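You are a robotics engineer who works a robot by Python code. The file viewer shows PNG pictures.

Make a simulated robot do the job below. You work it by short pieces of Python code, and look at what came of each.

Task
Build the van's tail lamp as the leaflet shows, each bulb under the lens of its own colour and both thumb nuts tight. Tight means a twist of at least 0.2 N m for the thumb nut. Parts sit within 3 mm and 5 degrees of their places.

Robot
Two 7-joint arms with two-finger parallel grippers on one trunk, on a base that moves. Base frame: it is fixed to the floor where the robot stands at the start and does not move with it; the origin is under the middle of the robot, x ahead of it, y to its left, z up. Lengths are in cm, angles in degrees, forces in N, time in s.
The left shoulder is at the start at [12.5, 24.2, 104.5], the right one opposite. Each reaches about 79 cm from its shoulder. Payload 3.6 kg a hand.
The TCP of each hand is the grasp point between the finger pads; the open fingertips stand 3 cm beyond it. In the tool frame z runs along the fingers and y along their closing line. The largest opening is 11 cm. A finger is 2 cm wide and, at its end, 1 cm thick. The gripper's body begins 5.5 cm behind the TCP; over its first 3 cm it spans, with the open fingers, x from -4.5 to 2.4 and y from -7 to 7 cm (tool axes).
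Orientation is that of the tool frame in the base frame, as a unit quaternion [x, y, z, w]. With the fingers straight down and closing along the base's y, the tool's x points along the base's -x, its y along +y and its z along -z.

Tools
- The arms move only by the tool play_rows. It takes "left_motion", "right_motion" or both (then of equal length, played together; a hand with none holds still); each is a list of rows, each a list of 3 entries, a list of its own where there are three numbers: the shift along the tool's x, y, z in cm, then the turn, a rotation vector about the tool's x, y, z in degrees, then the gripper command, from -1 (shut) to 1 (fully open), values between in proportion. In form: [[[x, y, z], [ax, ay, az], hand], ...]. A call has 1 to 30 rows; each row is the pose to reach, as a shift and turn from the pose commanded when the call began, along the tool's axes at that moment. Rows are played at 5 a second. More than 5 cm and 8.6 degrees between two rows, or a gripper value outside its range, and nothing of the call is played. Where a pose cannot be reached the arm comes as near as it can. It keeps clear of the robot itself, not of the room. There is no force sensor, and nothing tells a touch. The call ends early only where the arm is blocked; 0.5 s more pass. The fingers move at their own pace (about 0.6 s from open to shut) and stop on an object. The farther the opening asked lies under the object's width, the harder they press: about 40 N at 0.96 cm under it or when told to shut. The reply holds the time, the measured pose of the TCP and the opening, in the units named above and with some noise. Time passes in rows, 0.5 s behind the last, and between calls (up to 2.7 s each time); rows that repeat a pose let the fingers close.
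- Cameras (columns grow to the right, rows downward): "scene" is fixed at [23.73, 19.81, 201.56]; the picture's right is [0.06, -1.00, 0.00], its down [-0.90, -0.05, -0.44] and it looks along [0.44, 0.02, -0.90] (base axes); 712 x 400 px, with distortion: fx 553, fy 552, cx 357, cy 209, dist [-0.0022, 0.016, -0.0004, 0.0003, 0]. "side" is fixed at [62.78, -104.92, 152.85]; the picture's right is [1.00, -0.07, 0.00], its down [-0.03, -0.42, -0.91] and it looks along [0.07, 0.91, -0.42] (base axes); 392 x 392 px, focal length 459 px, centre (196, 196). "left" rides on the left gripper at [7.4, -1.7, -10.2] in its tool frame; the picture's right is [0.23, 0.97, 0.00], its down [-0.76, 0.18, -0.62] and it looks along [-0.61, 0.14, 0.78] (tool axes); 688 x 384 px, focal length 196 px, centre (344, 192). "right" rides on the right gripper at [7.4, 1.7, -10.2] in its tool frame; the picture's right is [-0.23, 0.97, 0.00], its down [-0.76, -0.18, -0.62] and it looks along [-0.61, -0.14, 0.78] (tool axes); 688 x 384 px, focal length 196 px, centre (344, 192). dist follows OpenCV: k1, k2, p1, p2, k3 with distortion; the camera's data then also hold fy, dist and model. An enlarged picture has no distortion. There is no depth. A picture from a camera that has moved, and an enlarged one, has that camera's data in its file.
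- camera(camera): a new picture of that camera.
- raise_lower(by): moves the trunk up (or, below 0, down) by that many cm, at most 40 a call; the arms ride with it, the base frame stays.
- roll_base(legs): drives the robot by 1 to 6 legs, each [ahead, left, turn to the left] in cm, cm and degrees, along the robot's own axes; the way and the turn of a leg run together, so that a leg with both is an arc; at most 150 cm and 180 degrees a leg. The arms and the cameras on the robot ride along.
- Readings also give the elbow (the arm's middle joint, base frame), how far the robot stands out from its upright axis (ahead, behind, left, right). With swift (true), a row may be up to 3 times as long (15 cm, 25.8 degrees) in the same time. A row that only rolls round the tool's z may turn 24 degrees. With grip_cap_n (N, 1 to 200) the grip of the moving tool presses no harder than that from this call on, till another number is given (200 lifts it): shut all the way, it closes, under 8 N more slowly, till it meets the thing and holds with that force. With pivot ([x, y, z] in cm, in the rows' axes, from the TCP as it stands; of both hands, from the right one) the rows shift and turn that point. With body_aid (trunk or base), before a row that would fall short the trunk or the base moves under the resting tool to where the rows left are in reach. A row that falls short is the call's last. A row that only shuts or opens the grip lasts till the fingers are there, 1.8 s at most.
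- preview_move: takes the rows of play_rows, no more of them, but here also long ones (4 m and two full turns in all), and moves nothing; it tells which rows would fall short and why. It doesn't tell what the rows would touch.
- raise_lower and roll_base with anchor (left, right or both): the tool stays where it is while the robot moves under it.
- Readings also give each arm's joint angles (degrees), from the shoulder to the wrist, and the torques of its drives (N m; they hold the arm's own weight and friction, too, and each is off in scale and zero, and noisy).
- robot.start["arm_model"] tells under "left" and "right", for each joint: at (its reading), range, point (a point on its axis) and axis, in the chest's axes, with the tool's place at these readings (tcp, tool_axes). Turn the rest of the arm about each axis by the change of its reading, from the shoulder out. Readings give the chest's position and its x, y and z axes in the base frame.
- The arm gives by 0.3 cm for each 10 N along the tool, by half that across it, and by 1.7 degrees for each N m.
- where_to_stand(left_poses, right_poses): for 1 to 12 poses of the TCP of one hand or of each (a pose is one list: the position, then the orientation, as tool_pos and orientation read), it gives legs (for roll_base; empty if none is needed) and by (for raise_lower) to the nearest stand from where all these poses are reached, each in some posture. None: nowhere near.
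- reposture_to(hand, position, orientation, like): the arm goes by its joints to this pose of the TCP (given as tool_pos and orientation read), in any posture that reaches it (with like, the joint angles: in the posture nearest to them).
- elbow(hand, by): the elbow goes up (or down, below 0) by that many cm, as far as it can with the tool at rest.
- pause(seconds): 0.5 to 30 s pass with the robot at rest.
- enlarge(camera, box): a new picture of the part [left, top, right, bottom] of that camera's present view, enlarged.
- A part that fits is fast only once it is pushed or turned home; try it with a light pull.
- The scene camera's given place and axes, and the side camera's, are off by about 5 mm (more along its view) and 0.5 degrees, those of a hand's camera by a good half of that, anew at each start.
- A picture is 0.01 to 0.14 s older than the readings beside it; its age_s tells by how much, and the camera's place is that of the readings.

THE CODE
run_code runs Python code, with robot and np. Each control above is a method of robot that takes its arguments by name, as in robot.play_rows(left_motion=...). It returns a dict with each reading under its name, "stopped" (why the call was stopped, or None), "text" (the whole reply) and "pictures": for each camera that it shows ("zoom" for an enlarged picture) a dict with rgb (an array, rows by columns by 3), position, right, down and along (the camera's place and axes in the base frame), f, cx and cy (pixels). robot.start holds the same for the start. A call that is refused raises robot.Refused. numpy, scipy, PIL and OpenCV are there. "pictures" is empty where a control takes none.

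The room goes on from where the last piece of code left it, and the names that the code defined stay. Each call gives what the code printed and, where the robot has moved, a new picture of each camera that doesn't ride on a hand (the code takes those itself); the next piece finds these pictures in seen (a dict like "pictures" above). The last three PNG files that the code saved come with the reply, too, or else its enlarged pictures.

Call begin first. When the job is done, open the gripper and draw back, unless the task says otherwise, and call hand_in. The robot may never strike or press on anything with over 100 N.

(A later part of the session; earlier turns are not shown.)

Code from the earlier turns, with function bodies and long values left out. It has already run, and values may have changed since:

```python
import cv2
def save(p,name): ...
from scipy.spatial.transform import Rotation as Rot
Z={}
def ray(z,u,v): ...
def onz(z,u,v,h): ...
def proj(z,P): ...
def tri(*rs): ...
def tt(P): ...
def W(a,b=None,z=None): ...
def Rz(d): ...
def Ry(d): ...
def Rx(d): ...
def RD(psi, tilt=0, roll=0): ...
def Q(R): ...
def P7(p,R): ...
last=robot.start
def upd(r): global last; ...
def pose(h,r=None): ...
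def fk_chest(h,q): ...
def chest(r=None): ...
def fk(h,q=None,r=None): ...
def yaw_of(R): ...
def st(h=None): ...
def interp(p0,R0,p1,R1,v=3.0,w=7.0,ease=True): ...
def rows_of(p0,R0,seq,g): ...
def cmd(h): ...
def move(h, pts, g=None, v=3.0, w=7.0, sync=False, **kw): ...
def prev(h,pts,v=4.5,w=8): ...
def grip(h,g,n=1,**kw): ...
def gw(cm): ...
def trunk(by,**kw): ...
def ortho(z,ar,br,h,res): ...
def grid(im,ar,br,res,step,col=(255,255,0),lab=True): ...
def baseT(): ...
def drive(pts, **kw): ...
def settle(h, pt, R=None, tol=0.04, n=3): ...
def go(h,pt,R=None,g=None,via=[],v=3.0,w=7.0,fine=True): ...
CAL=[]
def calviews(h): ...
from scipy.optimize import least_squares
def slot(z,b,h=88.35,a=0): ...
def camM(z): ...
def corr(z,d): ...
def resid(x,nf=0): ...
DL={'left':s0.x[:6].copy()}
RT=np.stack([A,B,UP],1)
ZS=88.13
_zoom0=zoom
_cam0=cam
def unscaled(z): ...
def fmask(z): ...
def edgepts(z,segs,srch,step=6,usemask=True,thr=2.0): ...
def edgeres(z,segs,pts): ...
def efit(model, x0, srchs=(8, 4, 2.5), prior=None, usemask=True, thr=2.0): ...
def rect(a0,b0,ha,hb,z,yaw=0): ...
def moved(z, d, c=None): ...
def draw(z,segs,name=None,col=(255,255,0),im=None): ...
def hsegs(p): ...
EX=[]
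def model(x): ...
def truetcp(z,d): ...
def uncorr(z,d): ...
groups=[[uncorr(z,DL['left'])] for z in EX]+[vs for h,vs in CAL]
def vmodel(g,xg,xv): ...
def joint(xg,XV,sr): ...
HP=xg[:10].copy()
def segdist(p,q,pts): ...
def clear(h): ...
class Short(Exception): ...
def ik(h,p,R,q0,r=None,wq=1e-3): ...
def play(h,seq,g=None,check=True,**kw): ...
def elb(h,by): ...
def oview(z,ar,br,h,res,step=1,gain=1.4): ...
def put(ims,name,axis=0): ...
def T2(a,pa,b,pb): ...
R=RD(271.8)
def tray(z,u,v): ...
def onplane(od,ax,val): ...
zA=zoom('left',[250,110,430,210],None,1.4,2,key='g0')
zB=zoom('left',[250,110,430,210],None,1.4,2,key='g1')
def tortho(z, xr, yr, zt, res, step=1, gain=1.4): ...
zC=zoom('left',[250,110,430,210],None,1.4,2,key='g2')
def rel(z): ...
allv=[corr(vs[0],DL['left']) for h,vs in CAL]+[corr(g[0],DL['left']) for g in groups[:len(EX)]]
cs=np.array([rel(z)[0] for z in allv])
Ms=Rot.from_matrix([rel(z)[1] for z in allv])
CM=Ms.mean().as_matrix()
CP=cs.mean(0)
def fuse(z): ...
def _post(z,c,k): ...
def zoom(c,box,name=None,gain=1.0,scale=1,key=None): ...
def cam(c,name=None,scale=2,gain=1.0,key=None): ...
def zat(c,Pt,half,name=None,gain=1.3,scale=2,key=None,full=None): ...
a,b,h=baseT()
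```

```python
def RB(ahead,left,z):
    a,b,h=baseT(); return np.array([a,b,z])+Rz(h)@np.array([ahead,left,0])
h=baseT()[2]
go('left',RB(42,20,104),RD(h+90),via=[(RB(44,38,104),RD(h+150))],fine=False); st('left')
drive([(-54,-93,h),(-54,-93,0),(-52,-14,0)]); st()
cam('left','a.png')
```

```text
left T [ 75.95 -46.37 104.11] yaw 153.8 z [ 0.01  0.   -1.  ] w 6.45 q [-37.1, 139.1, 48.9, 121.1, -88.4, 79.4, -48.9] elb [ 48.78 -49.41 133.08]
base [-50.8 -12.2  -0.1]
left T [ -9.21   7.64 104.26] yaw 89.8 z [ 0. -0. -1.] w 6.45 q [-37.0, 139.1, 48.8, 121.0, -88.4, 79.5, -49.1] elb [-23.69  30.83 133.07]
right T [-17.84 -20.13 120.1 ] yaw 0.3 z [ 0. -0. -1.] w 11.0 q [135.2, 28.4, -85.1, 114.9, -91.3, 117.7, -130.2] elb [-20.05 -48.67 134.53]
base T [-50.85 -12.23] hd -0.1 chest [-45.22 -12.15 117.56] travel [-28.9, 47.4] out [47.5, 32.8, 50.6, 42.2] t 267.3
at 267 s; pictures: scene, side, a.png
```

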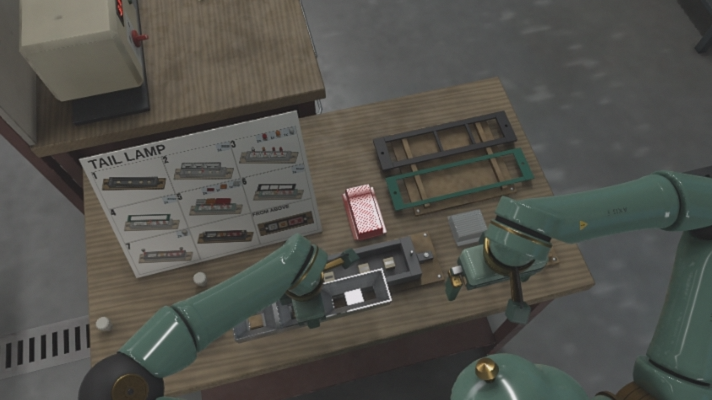

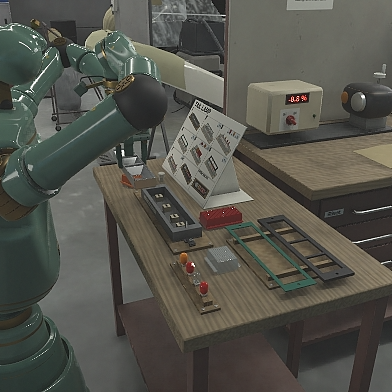

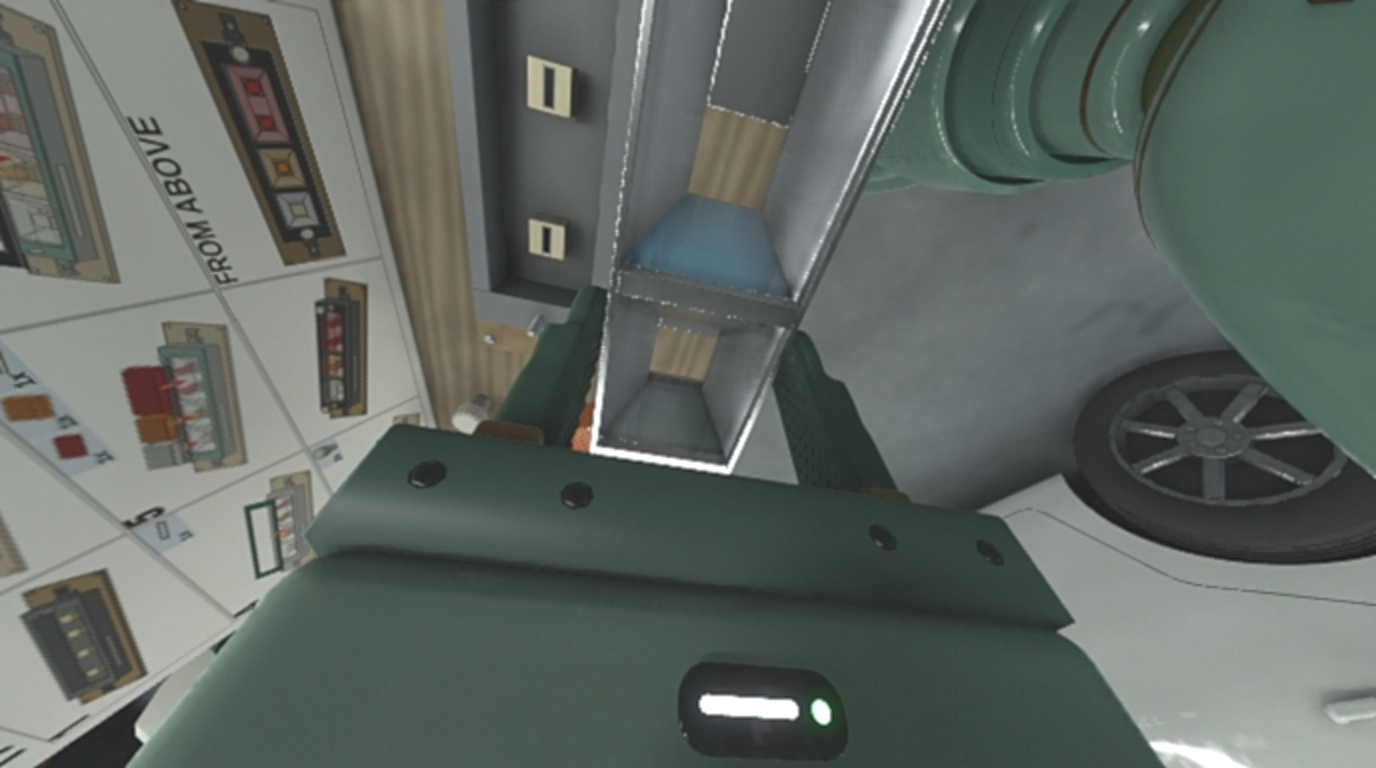

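```python
go('right',(-32,-48,103),RD(-20),via=[((-26,-36,114),None)],fine=False); st('right')
R=RD(90)
go('left',(0,0.14,96),R,via=[((0,1,102),None)]); st('left')
upd(robot.pause(seconds=0.5))
zl=zoom('left',[200,0,520,178],'a.png',1.3,2,key='i0')
zs=zoom('scene',[245,215,435,325],'b.png',1.5,2,key='i1')
zd=zoom('side',[125,160,225,260],'c.png',1.3,3,key='i2')
```

```text
Traceback (most recent call last):
  File "code48", line 2, in <module>
    go('right',(-32,-48,103),RD(-20),via=[((-26,-36,114),None)],fine=False); st('right')
    ~~^^^^^^^^^^^^^^^^^^^^^^^^^^^^^^^^^^^^^^^^^^^^^^^^^^^^^^^^^^^^^^^^^^^^^
  File "code16", line 15, in go
    ok=play(h,seq+[seq[-1]],g)
  File "code28", line 9, in play
    if 'every row is in reach' not in pv['text']: raise Short(pv['text'])
                                                  ^^^^^^^^^^^^^^^^^^^^^^^
Short: right hand would fall short: row 7, 8, 9, 10, 11, 12, 13, 14 (row 7: joint 4 at its end (1 is at the shoulder); short by 1.4 cm and 0.0 degrees; the last pose is in reach with the trunk moved by -20.0 cm; with body_aid the robot looks for a place from which the rows are in reach)
at 267 s; pictures: scene, side
```

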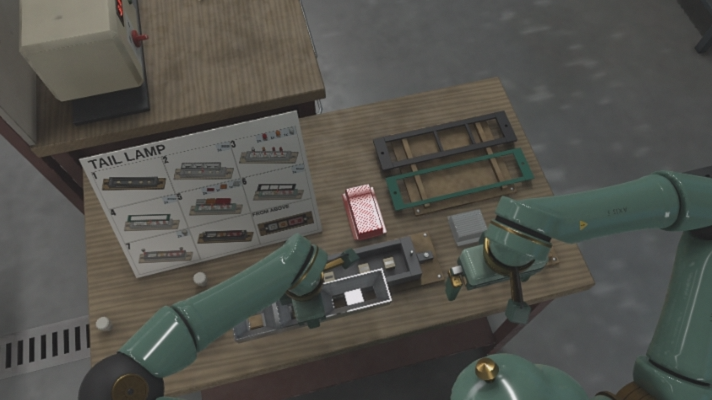

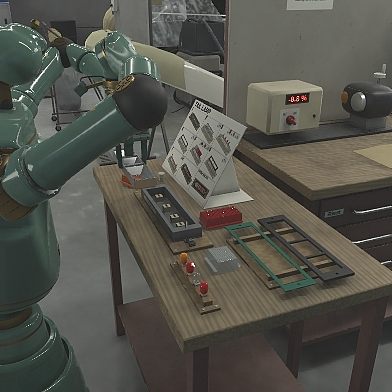

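```python
prev('right',[((-17,-45,114),RD(0)),((-28,-66,106),RD(-30)),((-40,-68,90),RD(-30)),((-46,-60,70),RD(-30)),((-46,-52,56),RD(-30))])
prev('right',[((-17,-45,114),RD(-20)),((-28,-66,106),RD(-70)),((-40,-68,90),RD(-90)),((-46,-60,70),RD(-90)),((-46,-52,56),RD(-90))])
```

```text
right hand would fall short: row 2, 3, 4, 5 (row 2: joint 1, 7 at its end (1 is at the shoulder); short by 23.5 cm and 28.0 degrees; another posture of the arm reaches the last pose; with body_aid the robot looks for a place from which the rows are in reach)
right hand would fall short: row 4, 5 (row 4: joint 2, 3 at its end (1 is at the shoulder); short by 2.5 cm and 0.0 degrees; another posture of the arm reaches the last pose; with body_aid the robot looks for a place from which the rows are in reach)
at 267 s; pictures: scene, side
```

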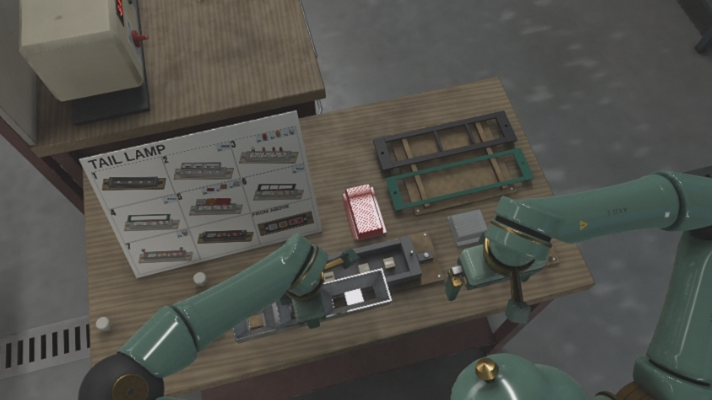

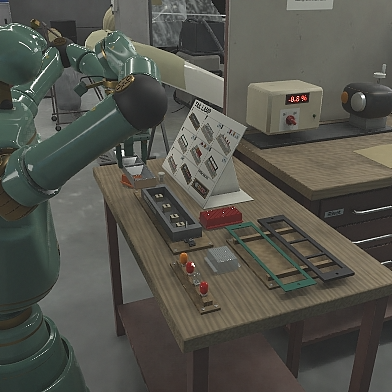

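```python
go('right',(-42,-68,98),RD(-90),via=[((-17,-45,114),RD(-20)),((-28,-66,106),RD(-70))],fine=False); st('right')
R=RD(90)
go('left',(0,0.14,96),R,via=[((0,1,102),None)]); st('left')
upd(robot.pause(seconds=0.5))
zl=zoom('left',[200,0,520,178],'a.png',1.3,2,key='i0')
zs=zoom('scene',[245,215,435,325],'b.png',1.5,2,key='i1')
zd=zoom('side',[125,160,225,260],'c.png',1.3,3,key='i2')
```

```text
right T [-41.88 -68.55  97.87] yaw -90.0 z [-0.01  0.   -1.  ] w 11.0 q [87.9, 146.5, -90.2, 127.2, -115.1, 95.3, -138.6] elb [-67.21 -56.12 122.12]
Traceback (most recent call last):
  File "code50", line 4, in <module>
    go('left',(0,0.14,96),R,via=[((0,1,102),None)]); st('left')
    ~~^^^^^^^^^^^^^^^^^^^^^^^^^^^^^^^^^^^^^^^^^^^^^
  File "code16", line 15, in go
    ok=play(h,seq+[seq[-1]],g)
  File "code28", line 9, in play
    if 'every row is in reach' not in pv['text']: raise Short(pv['text'])
                                                  ^^^^^^^^^^^^^^^^^^^^^^^
Short: left hand would fall short: row 4, 5, 6, 7, 8 (row 4: joint 1, 2 at its end (1 is at the shoulder); short by 1.5 cm and 0.0 degrees; another posture of the arm reaches the last pose; with body_aid the robot looks for a place from which the rows are in reach)
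at 273 s; pictures: scene, side
```

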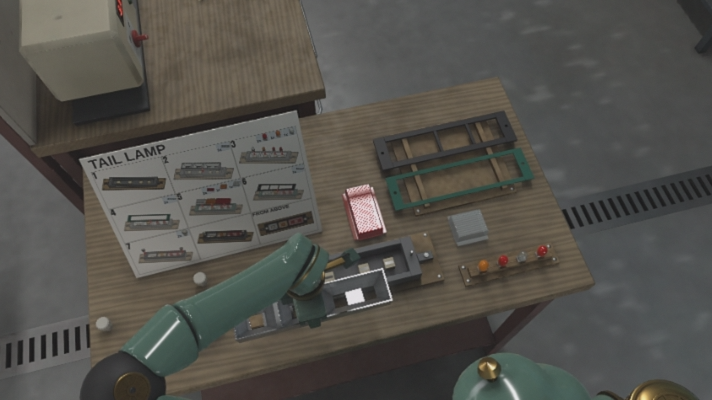

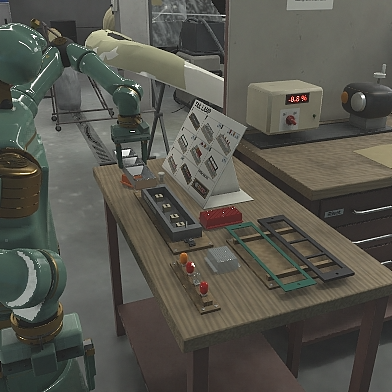

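```python
drive([(-49,-31,0)]); st()
prev('left',[((0,0,102),R),((0,0.14,96),R),((0,0.14,92),R)])
```

```text
base [-48.9 -31.   -0.1]
left T [ -7.46 -11.18 104.21] yaw 89.8 z [ 0. -0. -1.] w 6.45 q [-37.0, 139.2, 48.5, 120.9, -88.3, 79.1, -49.0] elb [-21.95  11.45 133.28]
right T [-40.08 -87.24  97.99] yaw -90.0 z [-0.01  0.   -1.  ] w 11.0 q [87.9, 146.5, -90.2, 127.2, -115.1, 95.4, -138.6] elb [-65.62 -74.84 122.12]
base T [-48.91 -31.02] hd -0.1 chest [-43.4  -31.2  117.54] travel [-29.0, 47.3] out [47.5, 32.8, 50.6, 61.8] t 275.0
every row is in reach
at 275 s; pictures: scene, side
```

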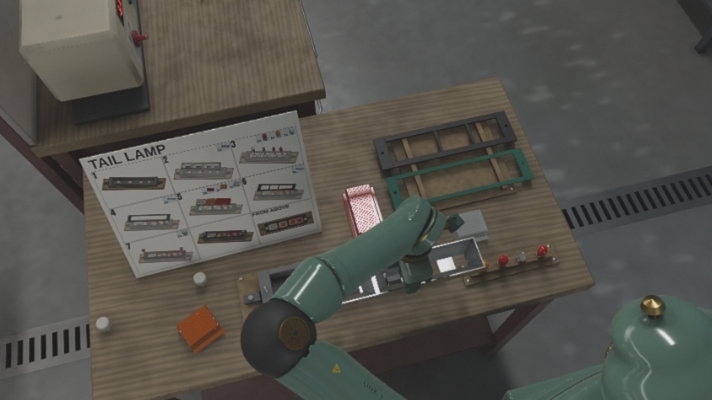

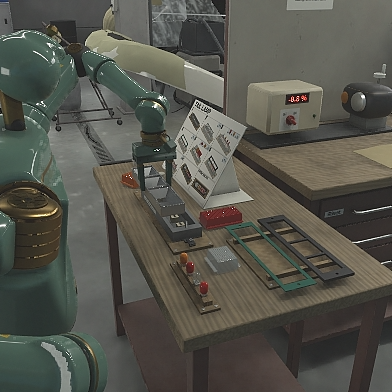

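```python
go('left',(0,0.14,96.2),R,via=[((0,0,102),None)]); st('left')
upd(robot.pause(seconds=0.5))
zl=zoom('left',[200,0,520,178],'a.png',1.3,2,key='i0')
zs=zoom('scene',[245,215,435,325],'b.png',1.5,2,key='i1')
zd=zoom('side',[125,160,225,260],'c.png',1.3,3,key='i2')
```

```text
left T [ 0.04  0.32 96.21] yaw 90.4 z [-0.   -0.01 -1.  ] w 6.45 q [-47.2, 132.0, 38.3, 102.4, -91.4, 73.1, -70.3] elb [-21.92  15.12 127.81]
at 279 s; pictures: scene, side, a.png, b.png, c.png
```

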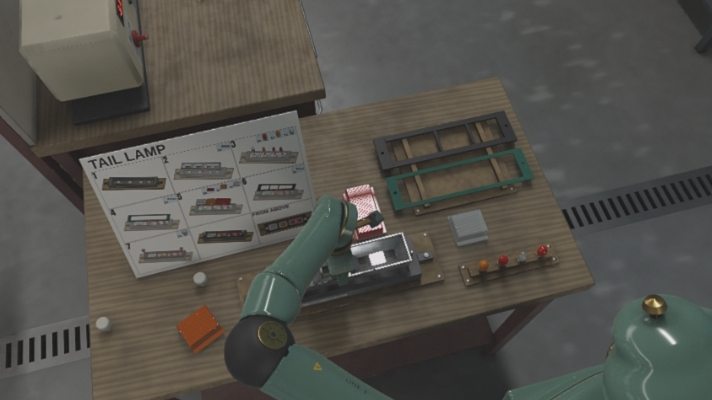

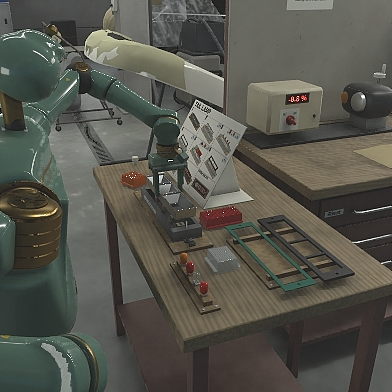

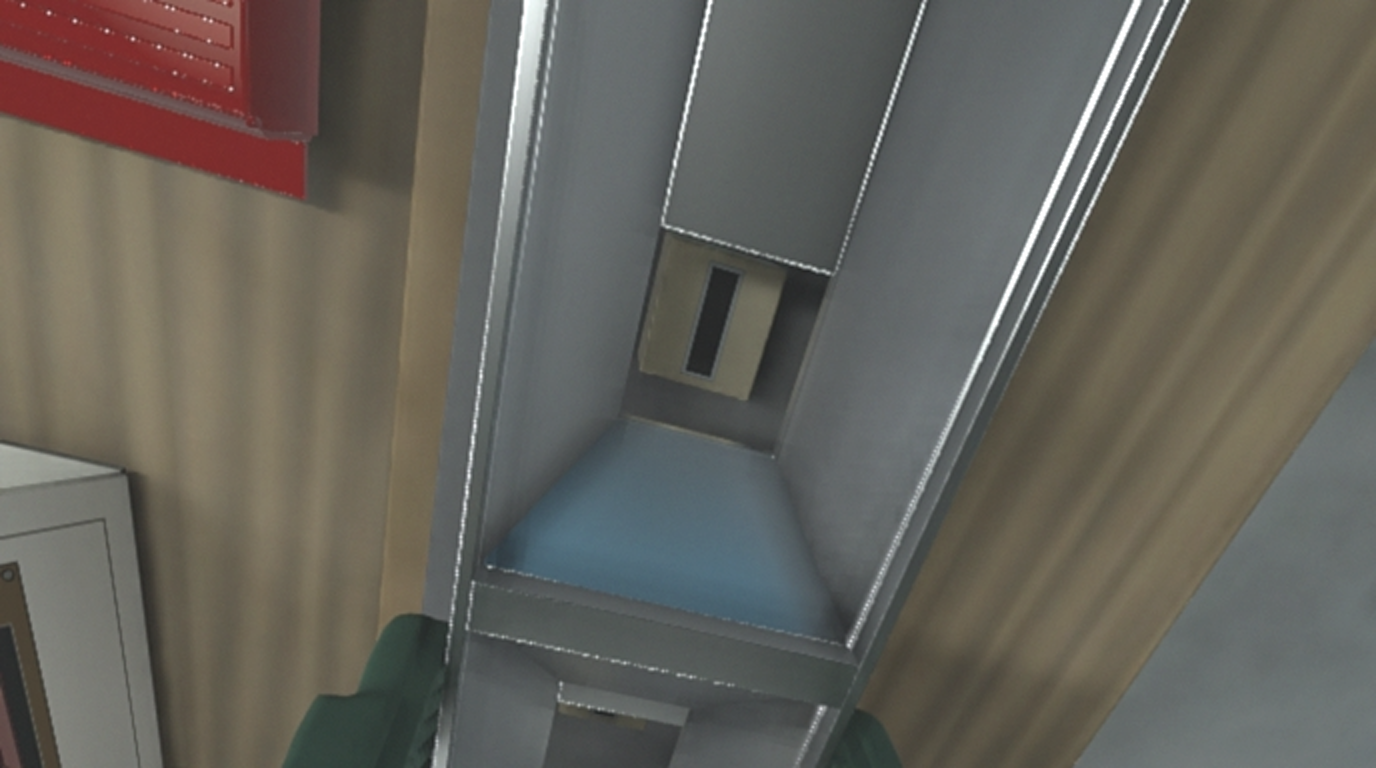

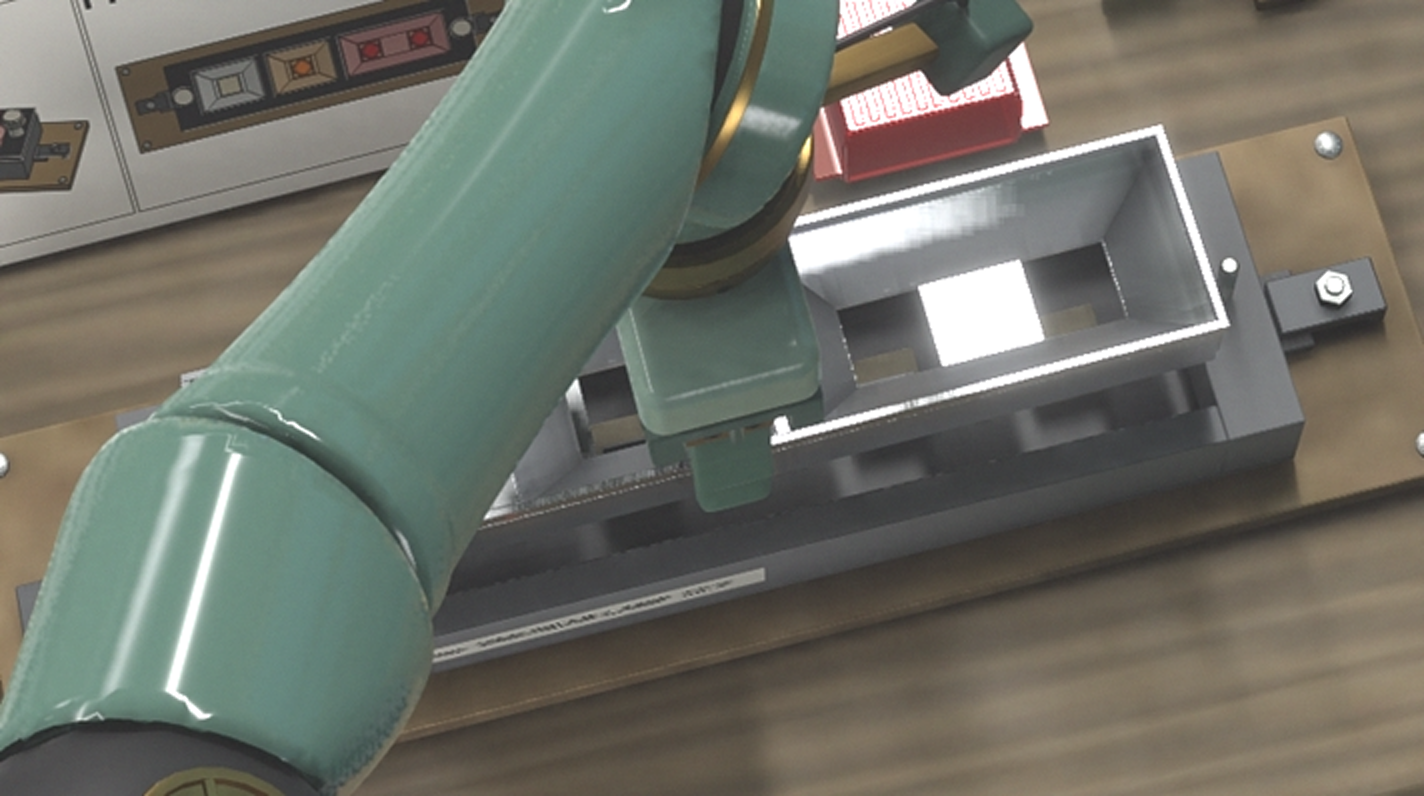

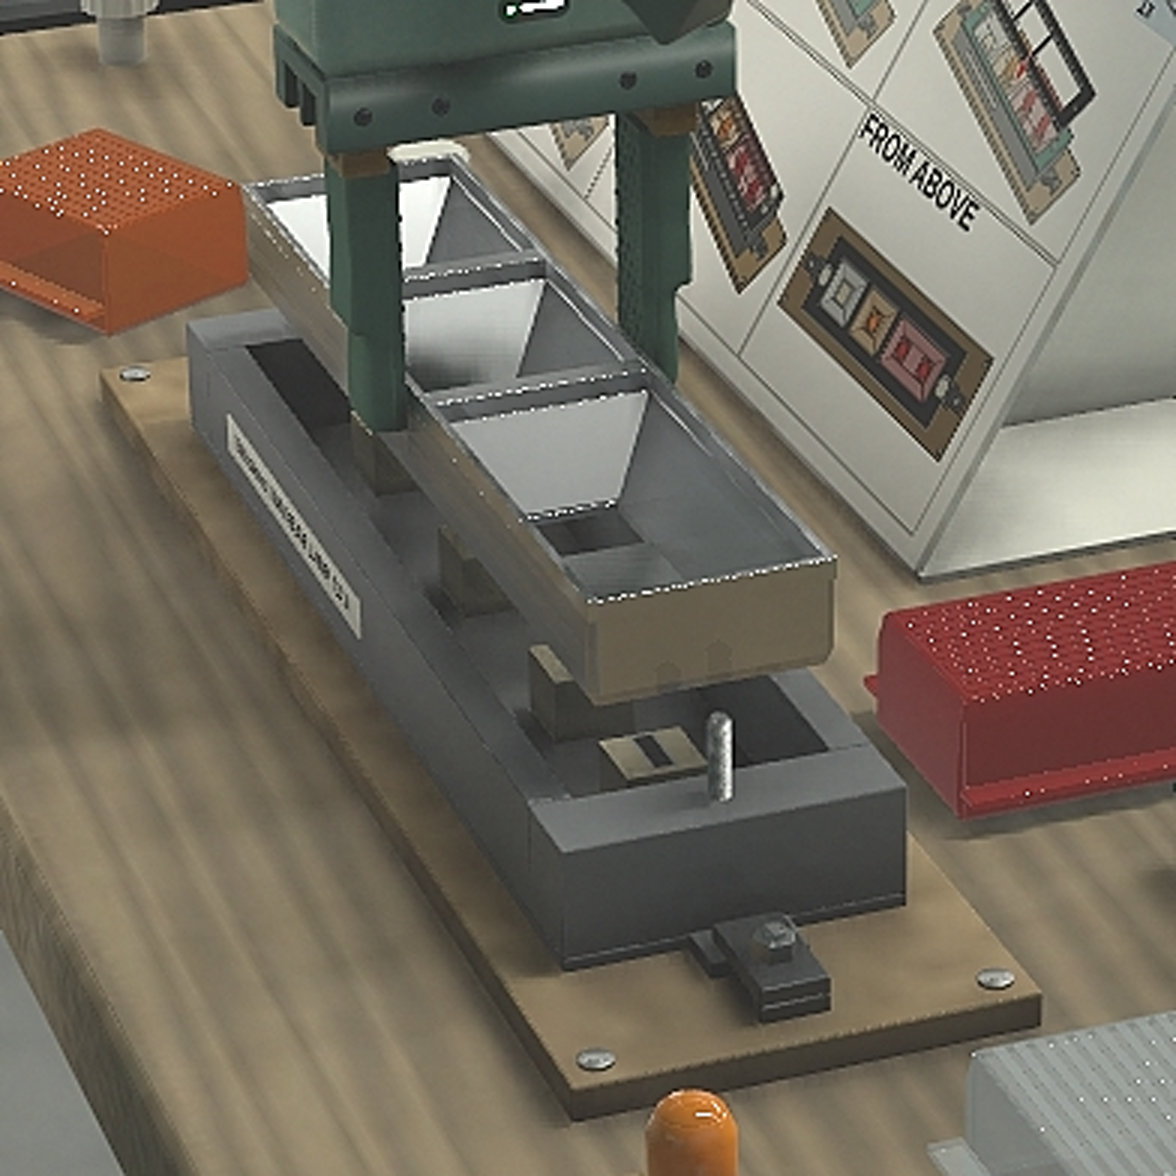

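```python
def body(x,P):
    # x: a,b,z,ra,rb,rz (deg)
    return np.asarray(P,float)@Rot.from_rotvec(x[3:6],degrees=True).as_matrix().T+np.asarray(x[:3])
def bsegs(x,segs): return [tuple(body(x,np.array(s))) for s in segs]
def pfit(obs,x0,prior):
    # obs: (view, fn(x)->table point, uv)
    x0=np.array(x0,float)
    def f(x): return np.r_[np.concatenate([proj(z,W(fn(x)))-uv for z,fn,uv in obs])/1.5,(x-x0)/np.array(prior)]
    s=least_squares(f,x0); return s.x,np.round(s.fun[:2*len(obs)]*1.5,1)
C=lambda sa,sb:(lambda x:body(x,[sa*x[6],sb*x[7],0]))
x,r=pfit([(zs,C(-1,-1),(1229,326)),(zs,C(1,-1),(1162,126)),(zs,C(1,1),(181,374)),(zd,C(-1,-1),(588,602)),(zd,C(1,-1),(837,557)),(zd,C(-1,1),(243,185)),(zd,C(1,1),(462,152))],[0,0,94.2,0,0,0,3.22,14.5],[1,1,1,2,1,2,.2,.3])
print(np.round(x,3),r)
sg=bsegs(x,rect(0,0,x[6],x[7],0))
put([draw(zs,sg+hsegs(HP)[:8],col=(255,0,0))[100:620,100:1400],draw(zd,sg+hsegs(HP)[:8],col=(255,0,0))[100:900,150:950]],'a.png')
print(tt(zl['tcp'][0]),yaw_of(zl['tcp'][1]))
print('slot by hand cam',tt(onz(zl,714,320,ZS)))
```

```text
[ 0.19 -0.11 94.53 -0.38  0.12  0.61  3.22 14.46] [-0.   0.5 -0.1 -1.3 -0.1 -1.4 -0.6  0.1  0.   0.3  1.2 -0.3 -2.5  0.8]
[ 0.09  0.25 96.27] 90.45956336370725
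slot by hand cam [-0.11 -5.34 88.13]
at 279 s; pictures: a.png
```

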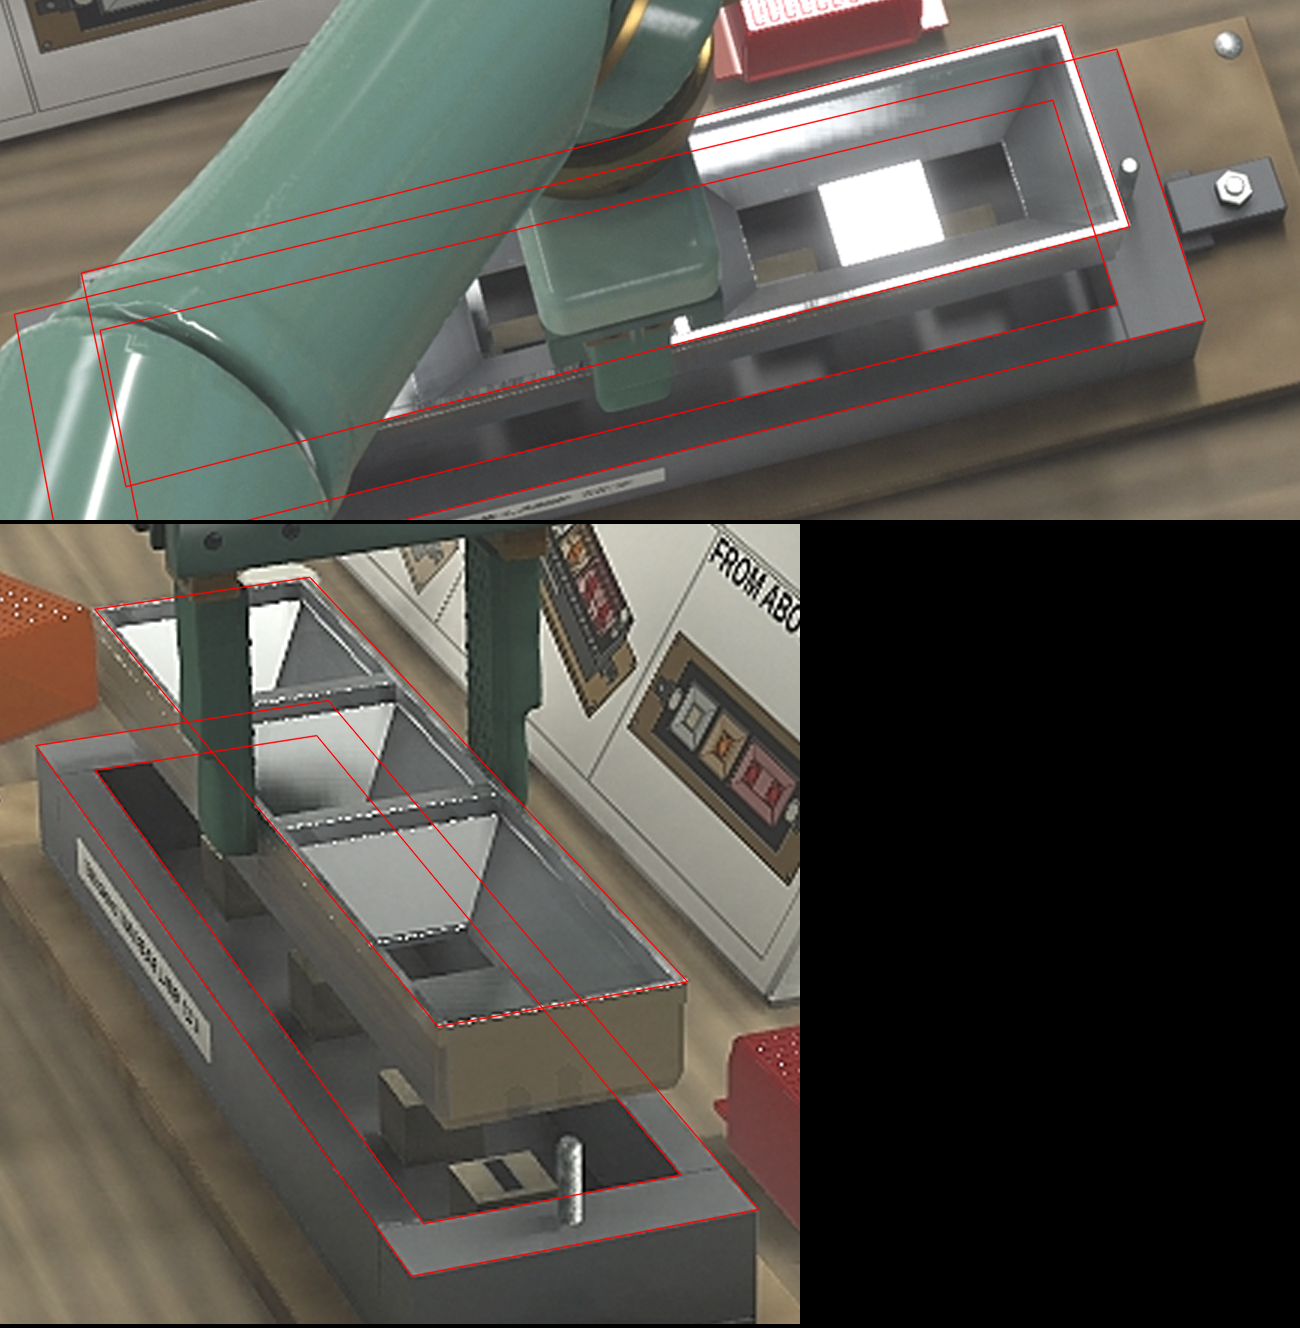

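```python
def nudge(h,d=(0,0,0),r=(0,0,0),about=None,v=0.8,g=None,hold=1,**kw):
    # table-frame shift and turn (deg) of the commanded pose
    p,Rm=cmd(h); Rd=Rot.from_rotvec(RT@np.array(r,float),degrees=True).as_matrix(); c=p if about is None else W(about)
    p1=c+Rd@(p-c)+RT@np.array(d,float); s=interp(p,Rm,p1,Rd@Rm,v,4)
    return play(h,s+[s[-1]]*hold,g,**kw)
def look2(boxs=[245,215,435,325],boxd=[125,160,225,260]):
    return zoom('scene',boxs,None,1.5,2,key='i1'),zoom('side',boxd,None,1.3,3,key='i2')
def fitrect(x0,ha,hb,views,srchs=(6,3,2),prior=[.3,.3,.3,.5,.3,.5],extra=[],usemask=True):
    return efit(lambda x:[(z,bsegs(x,rect(0,0,ha,hb,0)+extra)) for z in views],x0,srchs,prior=prior,usemask=usemask)
nudge('left',(-0.19,0.11,-2.0),(0.38,0,-0.6),about=(0,0,94.5)); st('left')
zs,zd=look2()
x,m,n=fitrect([0,0,92.5,0,0,0],3.22,14.46,[zs,zd]); print(np.round(x,3),m,n)
sg=bsegs(x,rect(0,0,3.22,14.46,0))
put([draw(zs,sg+hsegs(HP)[4:8],col=(255,0,0))[100:620,100:1400],draw(zd,sg+hsegs(HP)[4:8],col=(255,0,0))[150:900,150:950]],'a.png')
```

```text
left T [-0.19  0.39 94.38] yaw 90.0 z [ 0.  0. -1.] w 6.45 q [-49.4, 132.3, 37.7, 102.6, -92.6, 70.3, -68.6] elb [-21.07  14.82 127.25]
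[-0.04 -0.01 92.45 -0.23  4.51 -0.01] 0.31568797295127315 156
at 280 s; pictures: scene, side, a.png
```

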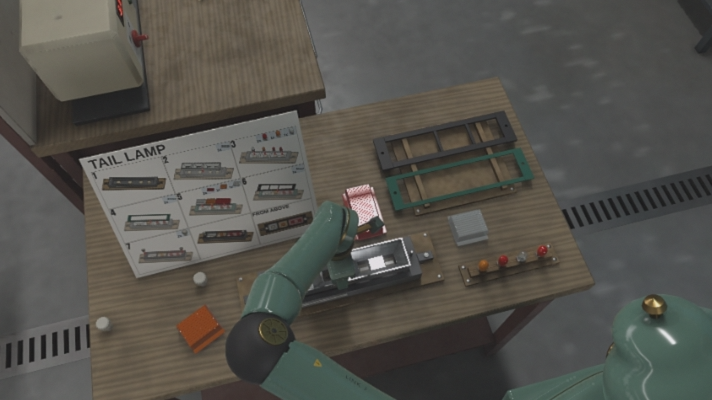

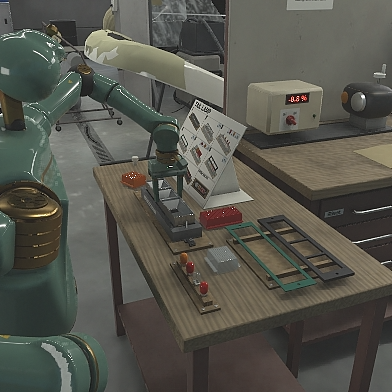

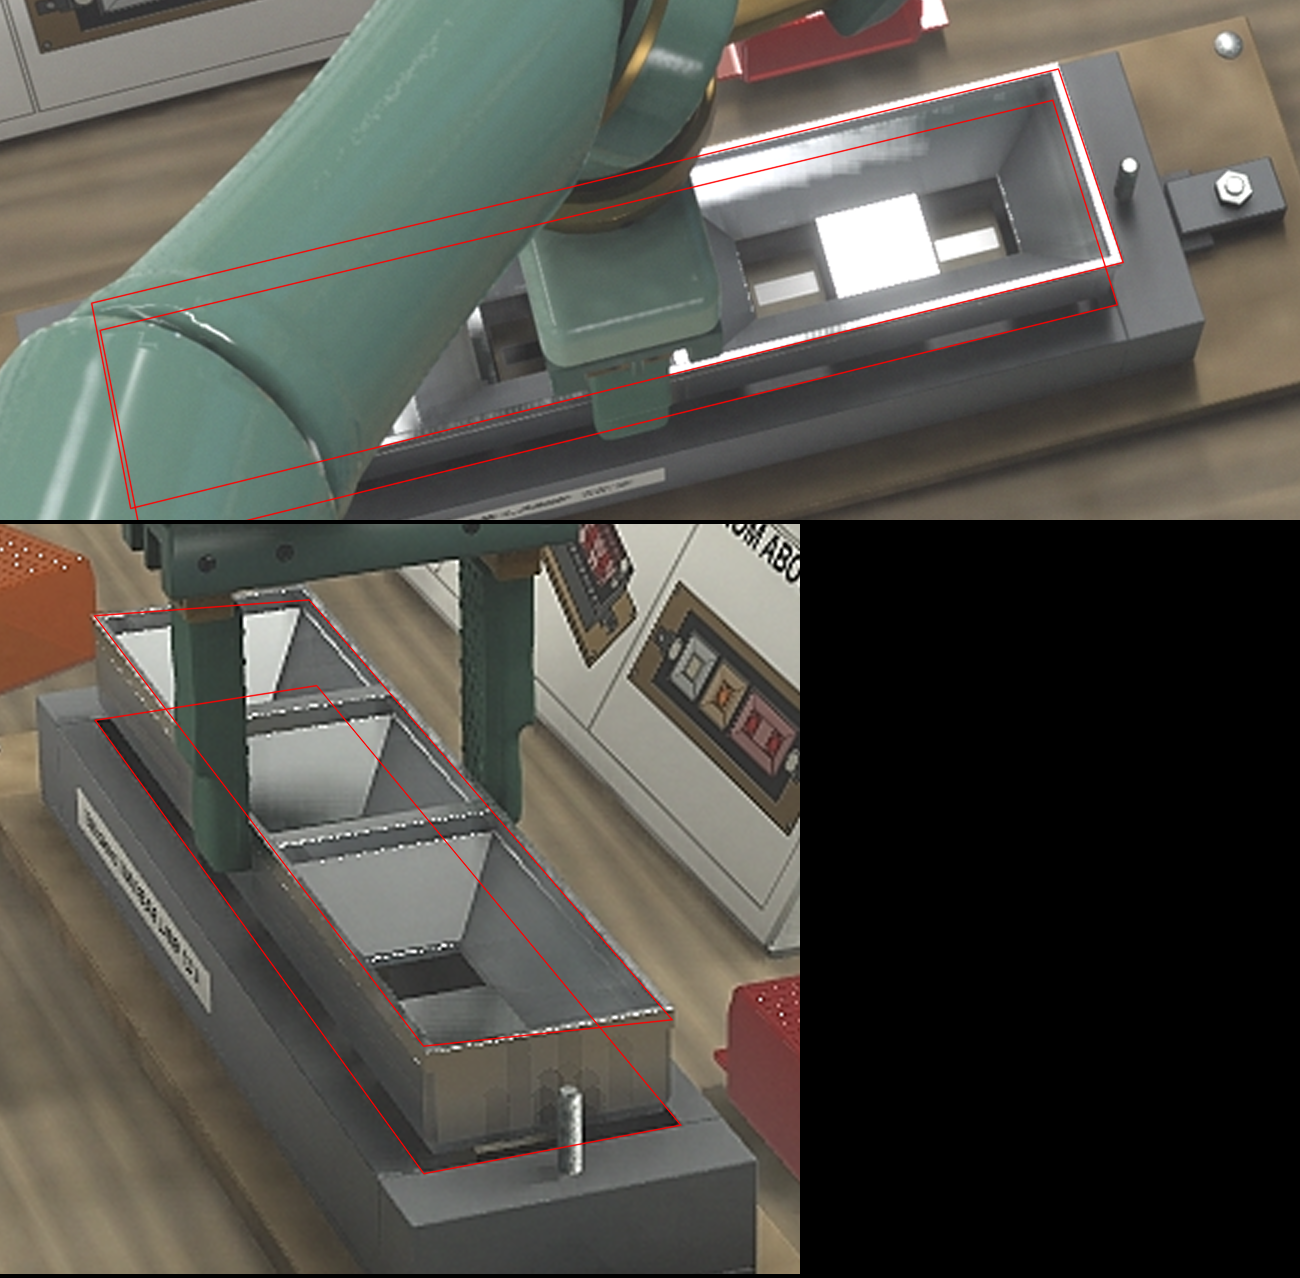

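```python
x,r=pfit([(zs,C(-1,-1),(1223,361)),(zs,C(1,-1),(1157,163)),(zd,C(-1,-1),(569,678)),(zd,C(1,-1),(823,635)),(zd,C(-1,1),(243,240)),(zd,C(1,1),(455,213))],[0,0,92.5,0,0,0,3.22,14.46],[1,1,1,2,.3,2,.02,.03])
print(np.round(x,3),r)
if abs(x[0])<0.2 and abs(x[1])<0.2:
    nudge('left',(-x[0],-x[1],-0.9),v=0.4); st('left'); print(last['left_joint torques'])
    nudge('left',(0,0,-0.85),v=0.4); st('left'); print(last['left_joint torques'])
zs,zd=look2(); put([zs['im'][100:620,100:1400],zd['im'][150:900,150:950]],'a.png')
cam('left','b.png',gain=1.2)
```

```text
[-0.06 -0.01 92.6   0.06  0.4   0.12  3.22 14.46] [-0.6  3.   1.1  1.1  3.9 -0.3 -0.9 -1.1 -1.4  2.   1.6 -2. ]
left T [ 0.    0.33 93.43] yaw 89.8 z [-0.  0. -1.] w 6.45 q [-50.8, 132.8, 37.7, 102.0, -92.6, 69.0, -68.2] elb [-20.84  14.33 126.58]
[9.77, 5.19, 4.34, -3.6, -0.06, -0.25, 0.15]
left T [ 0.03  0.47 92.49] yaw 89.8 z [-0. -0. -1.] w 6.45 q [-51.2, 132.5, 37.7, 102.1, -93.1, 68.5, -67.9] elb [-20.73  14.71 126.07]
[10.44, 4.73, 4.3, -3.25, -0.18, -0.19, 0.17]
at 282 s; pictures: scene, side, a.png, b.png
```

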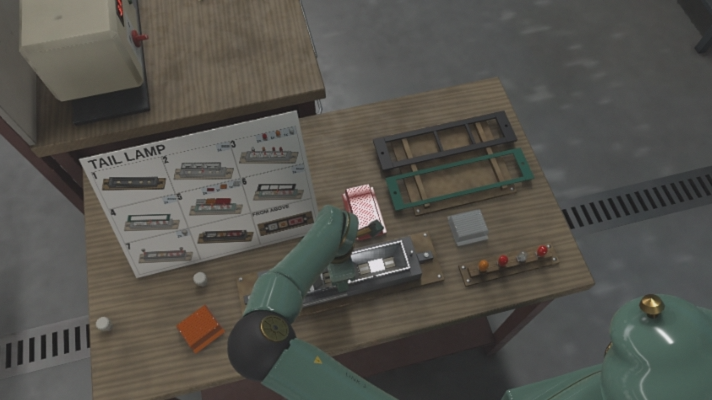

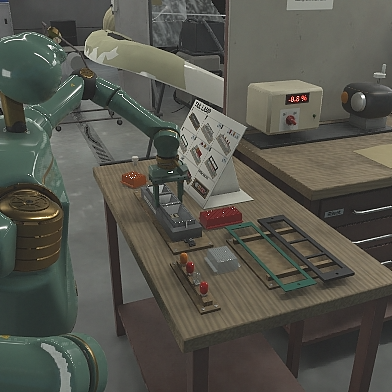

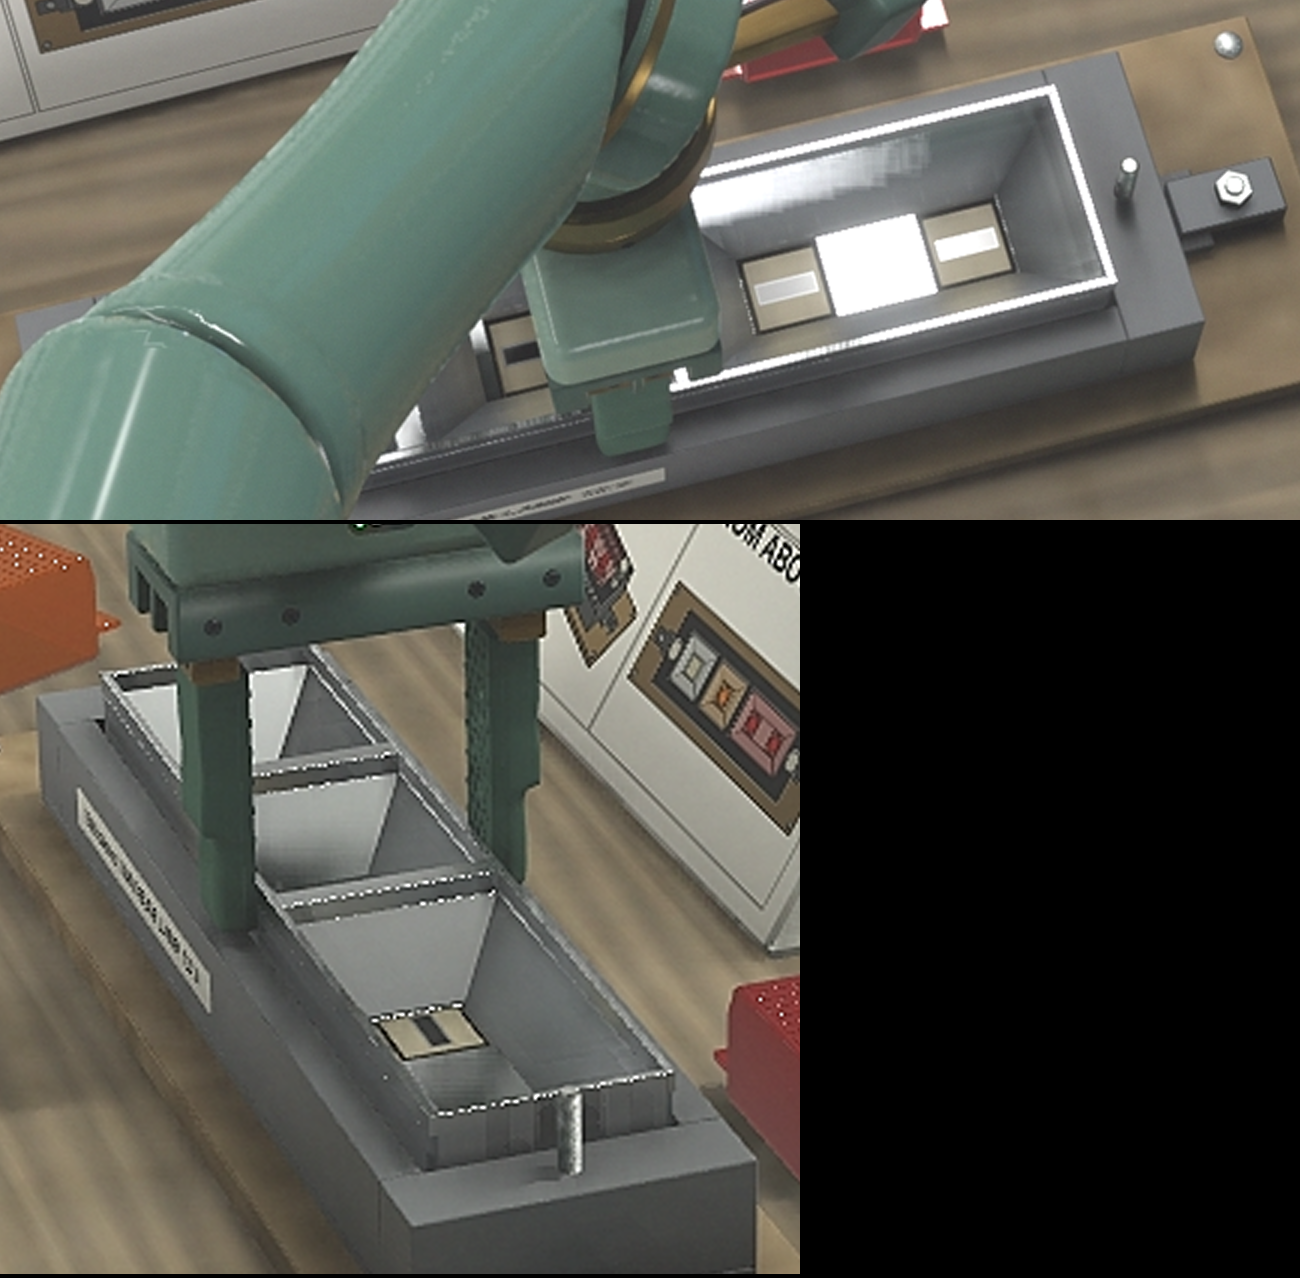

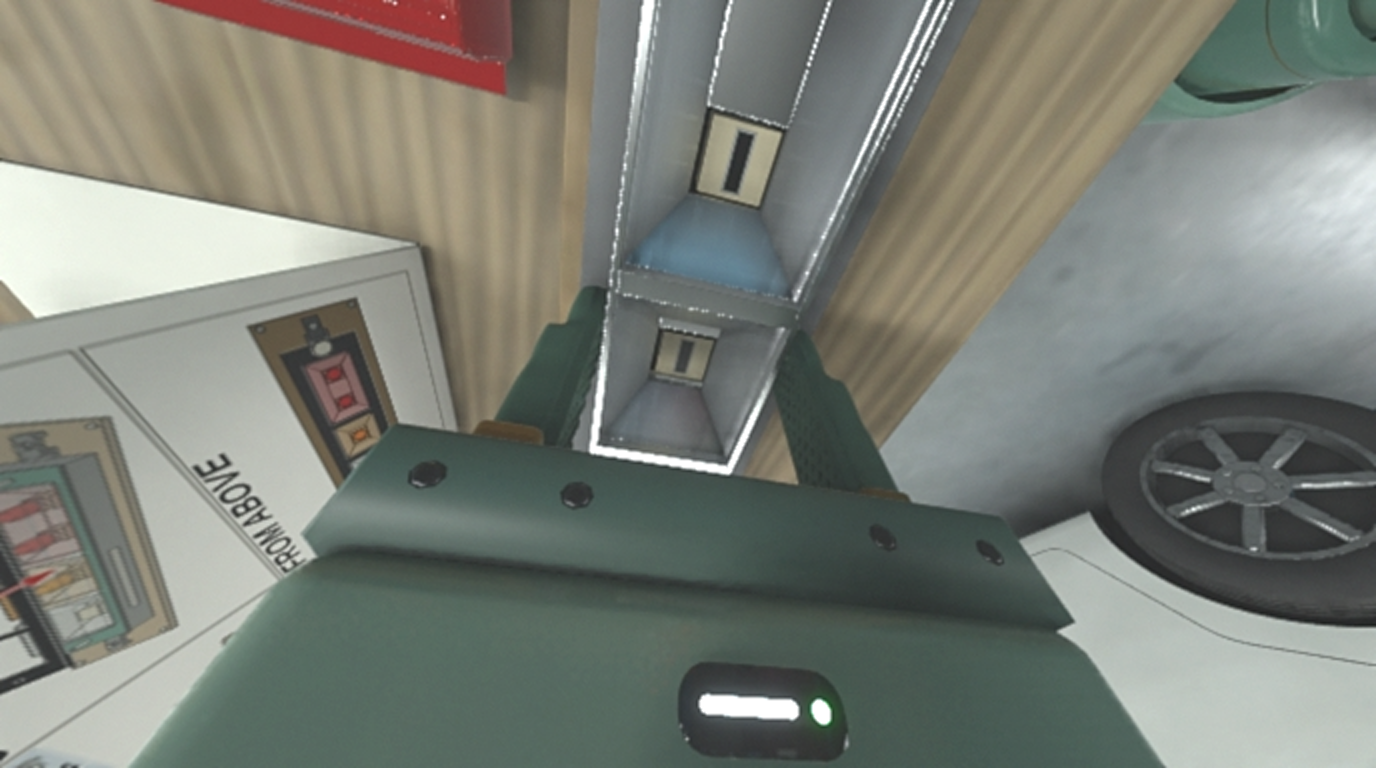

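```python
grip('left',gw(6.9),4); st('left')
grip('left',gw(8),2)
go('left',(0,4,102),R,via=[((0,0.3,96),None)],fine=False)
zs,zd=look2(); put([zs['im'][100:620,100:1400],zd['im'][150:900,150:950]],'a.png')
zat('left',(0,2,88.5),170,'b.png',key='i0')
```

```text
left T [ 0.    0.49 92.48] yaw 89.7 z [-0. -0. -1.] w 6.93 q [-51.1, 132.6, 37.6, 102.2, -93.1, 68.5, -67.9] elb [-20.73  14.71 126.07]
at 286 s; pictures: scene, side, a.png, b.png
```

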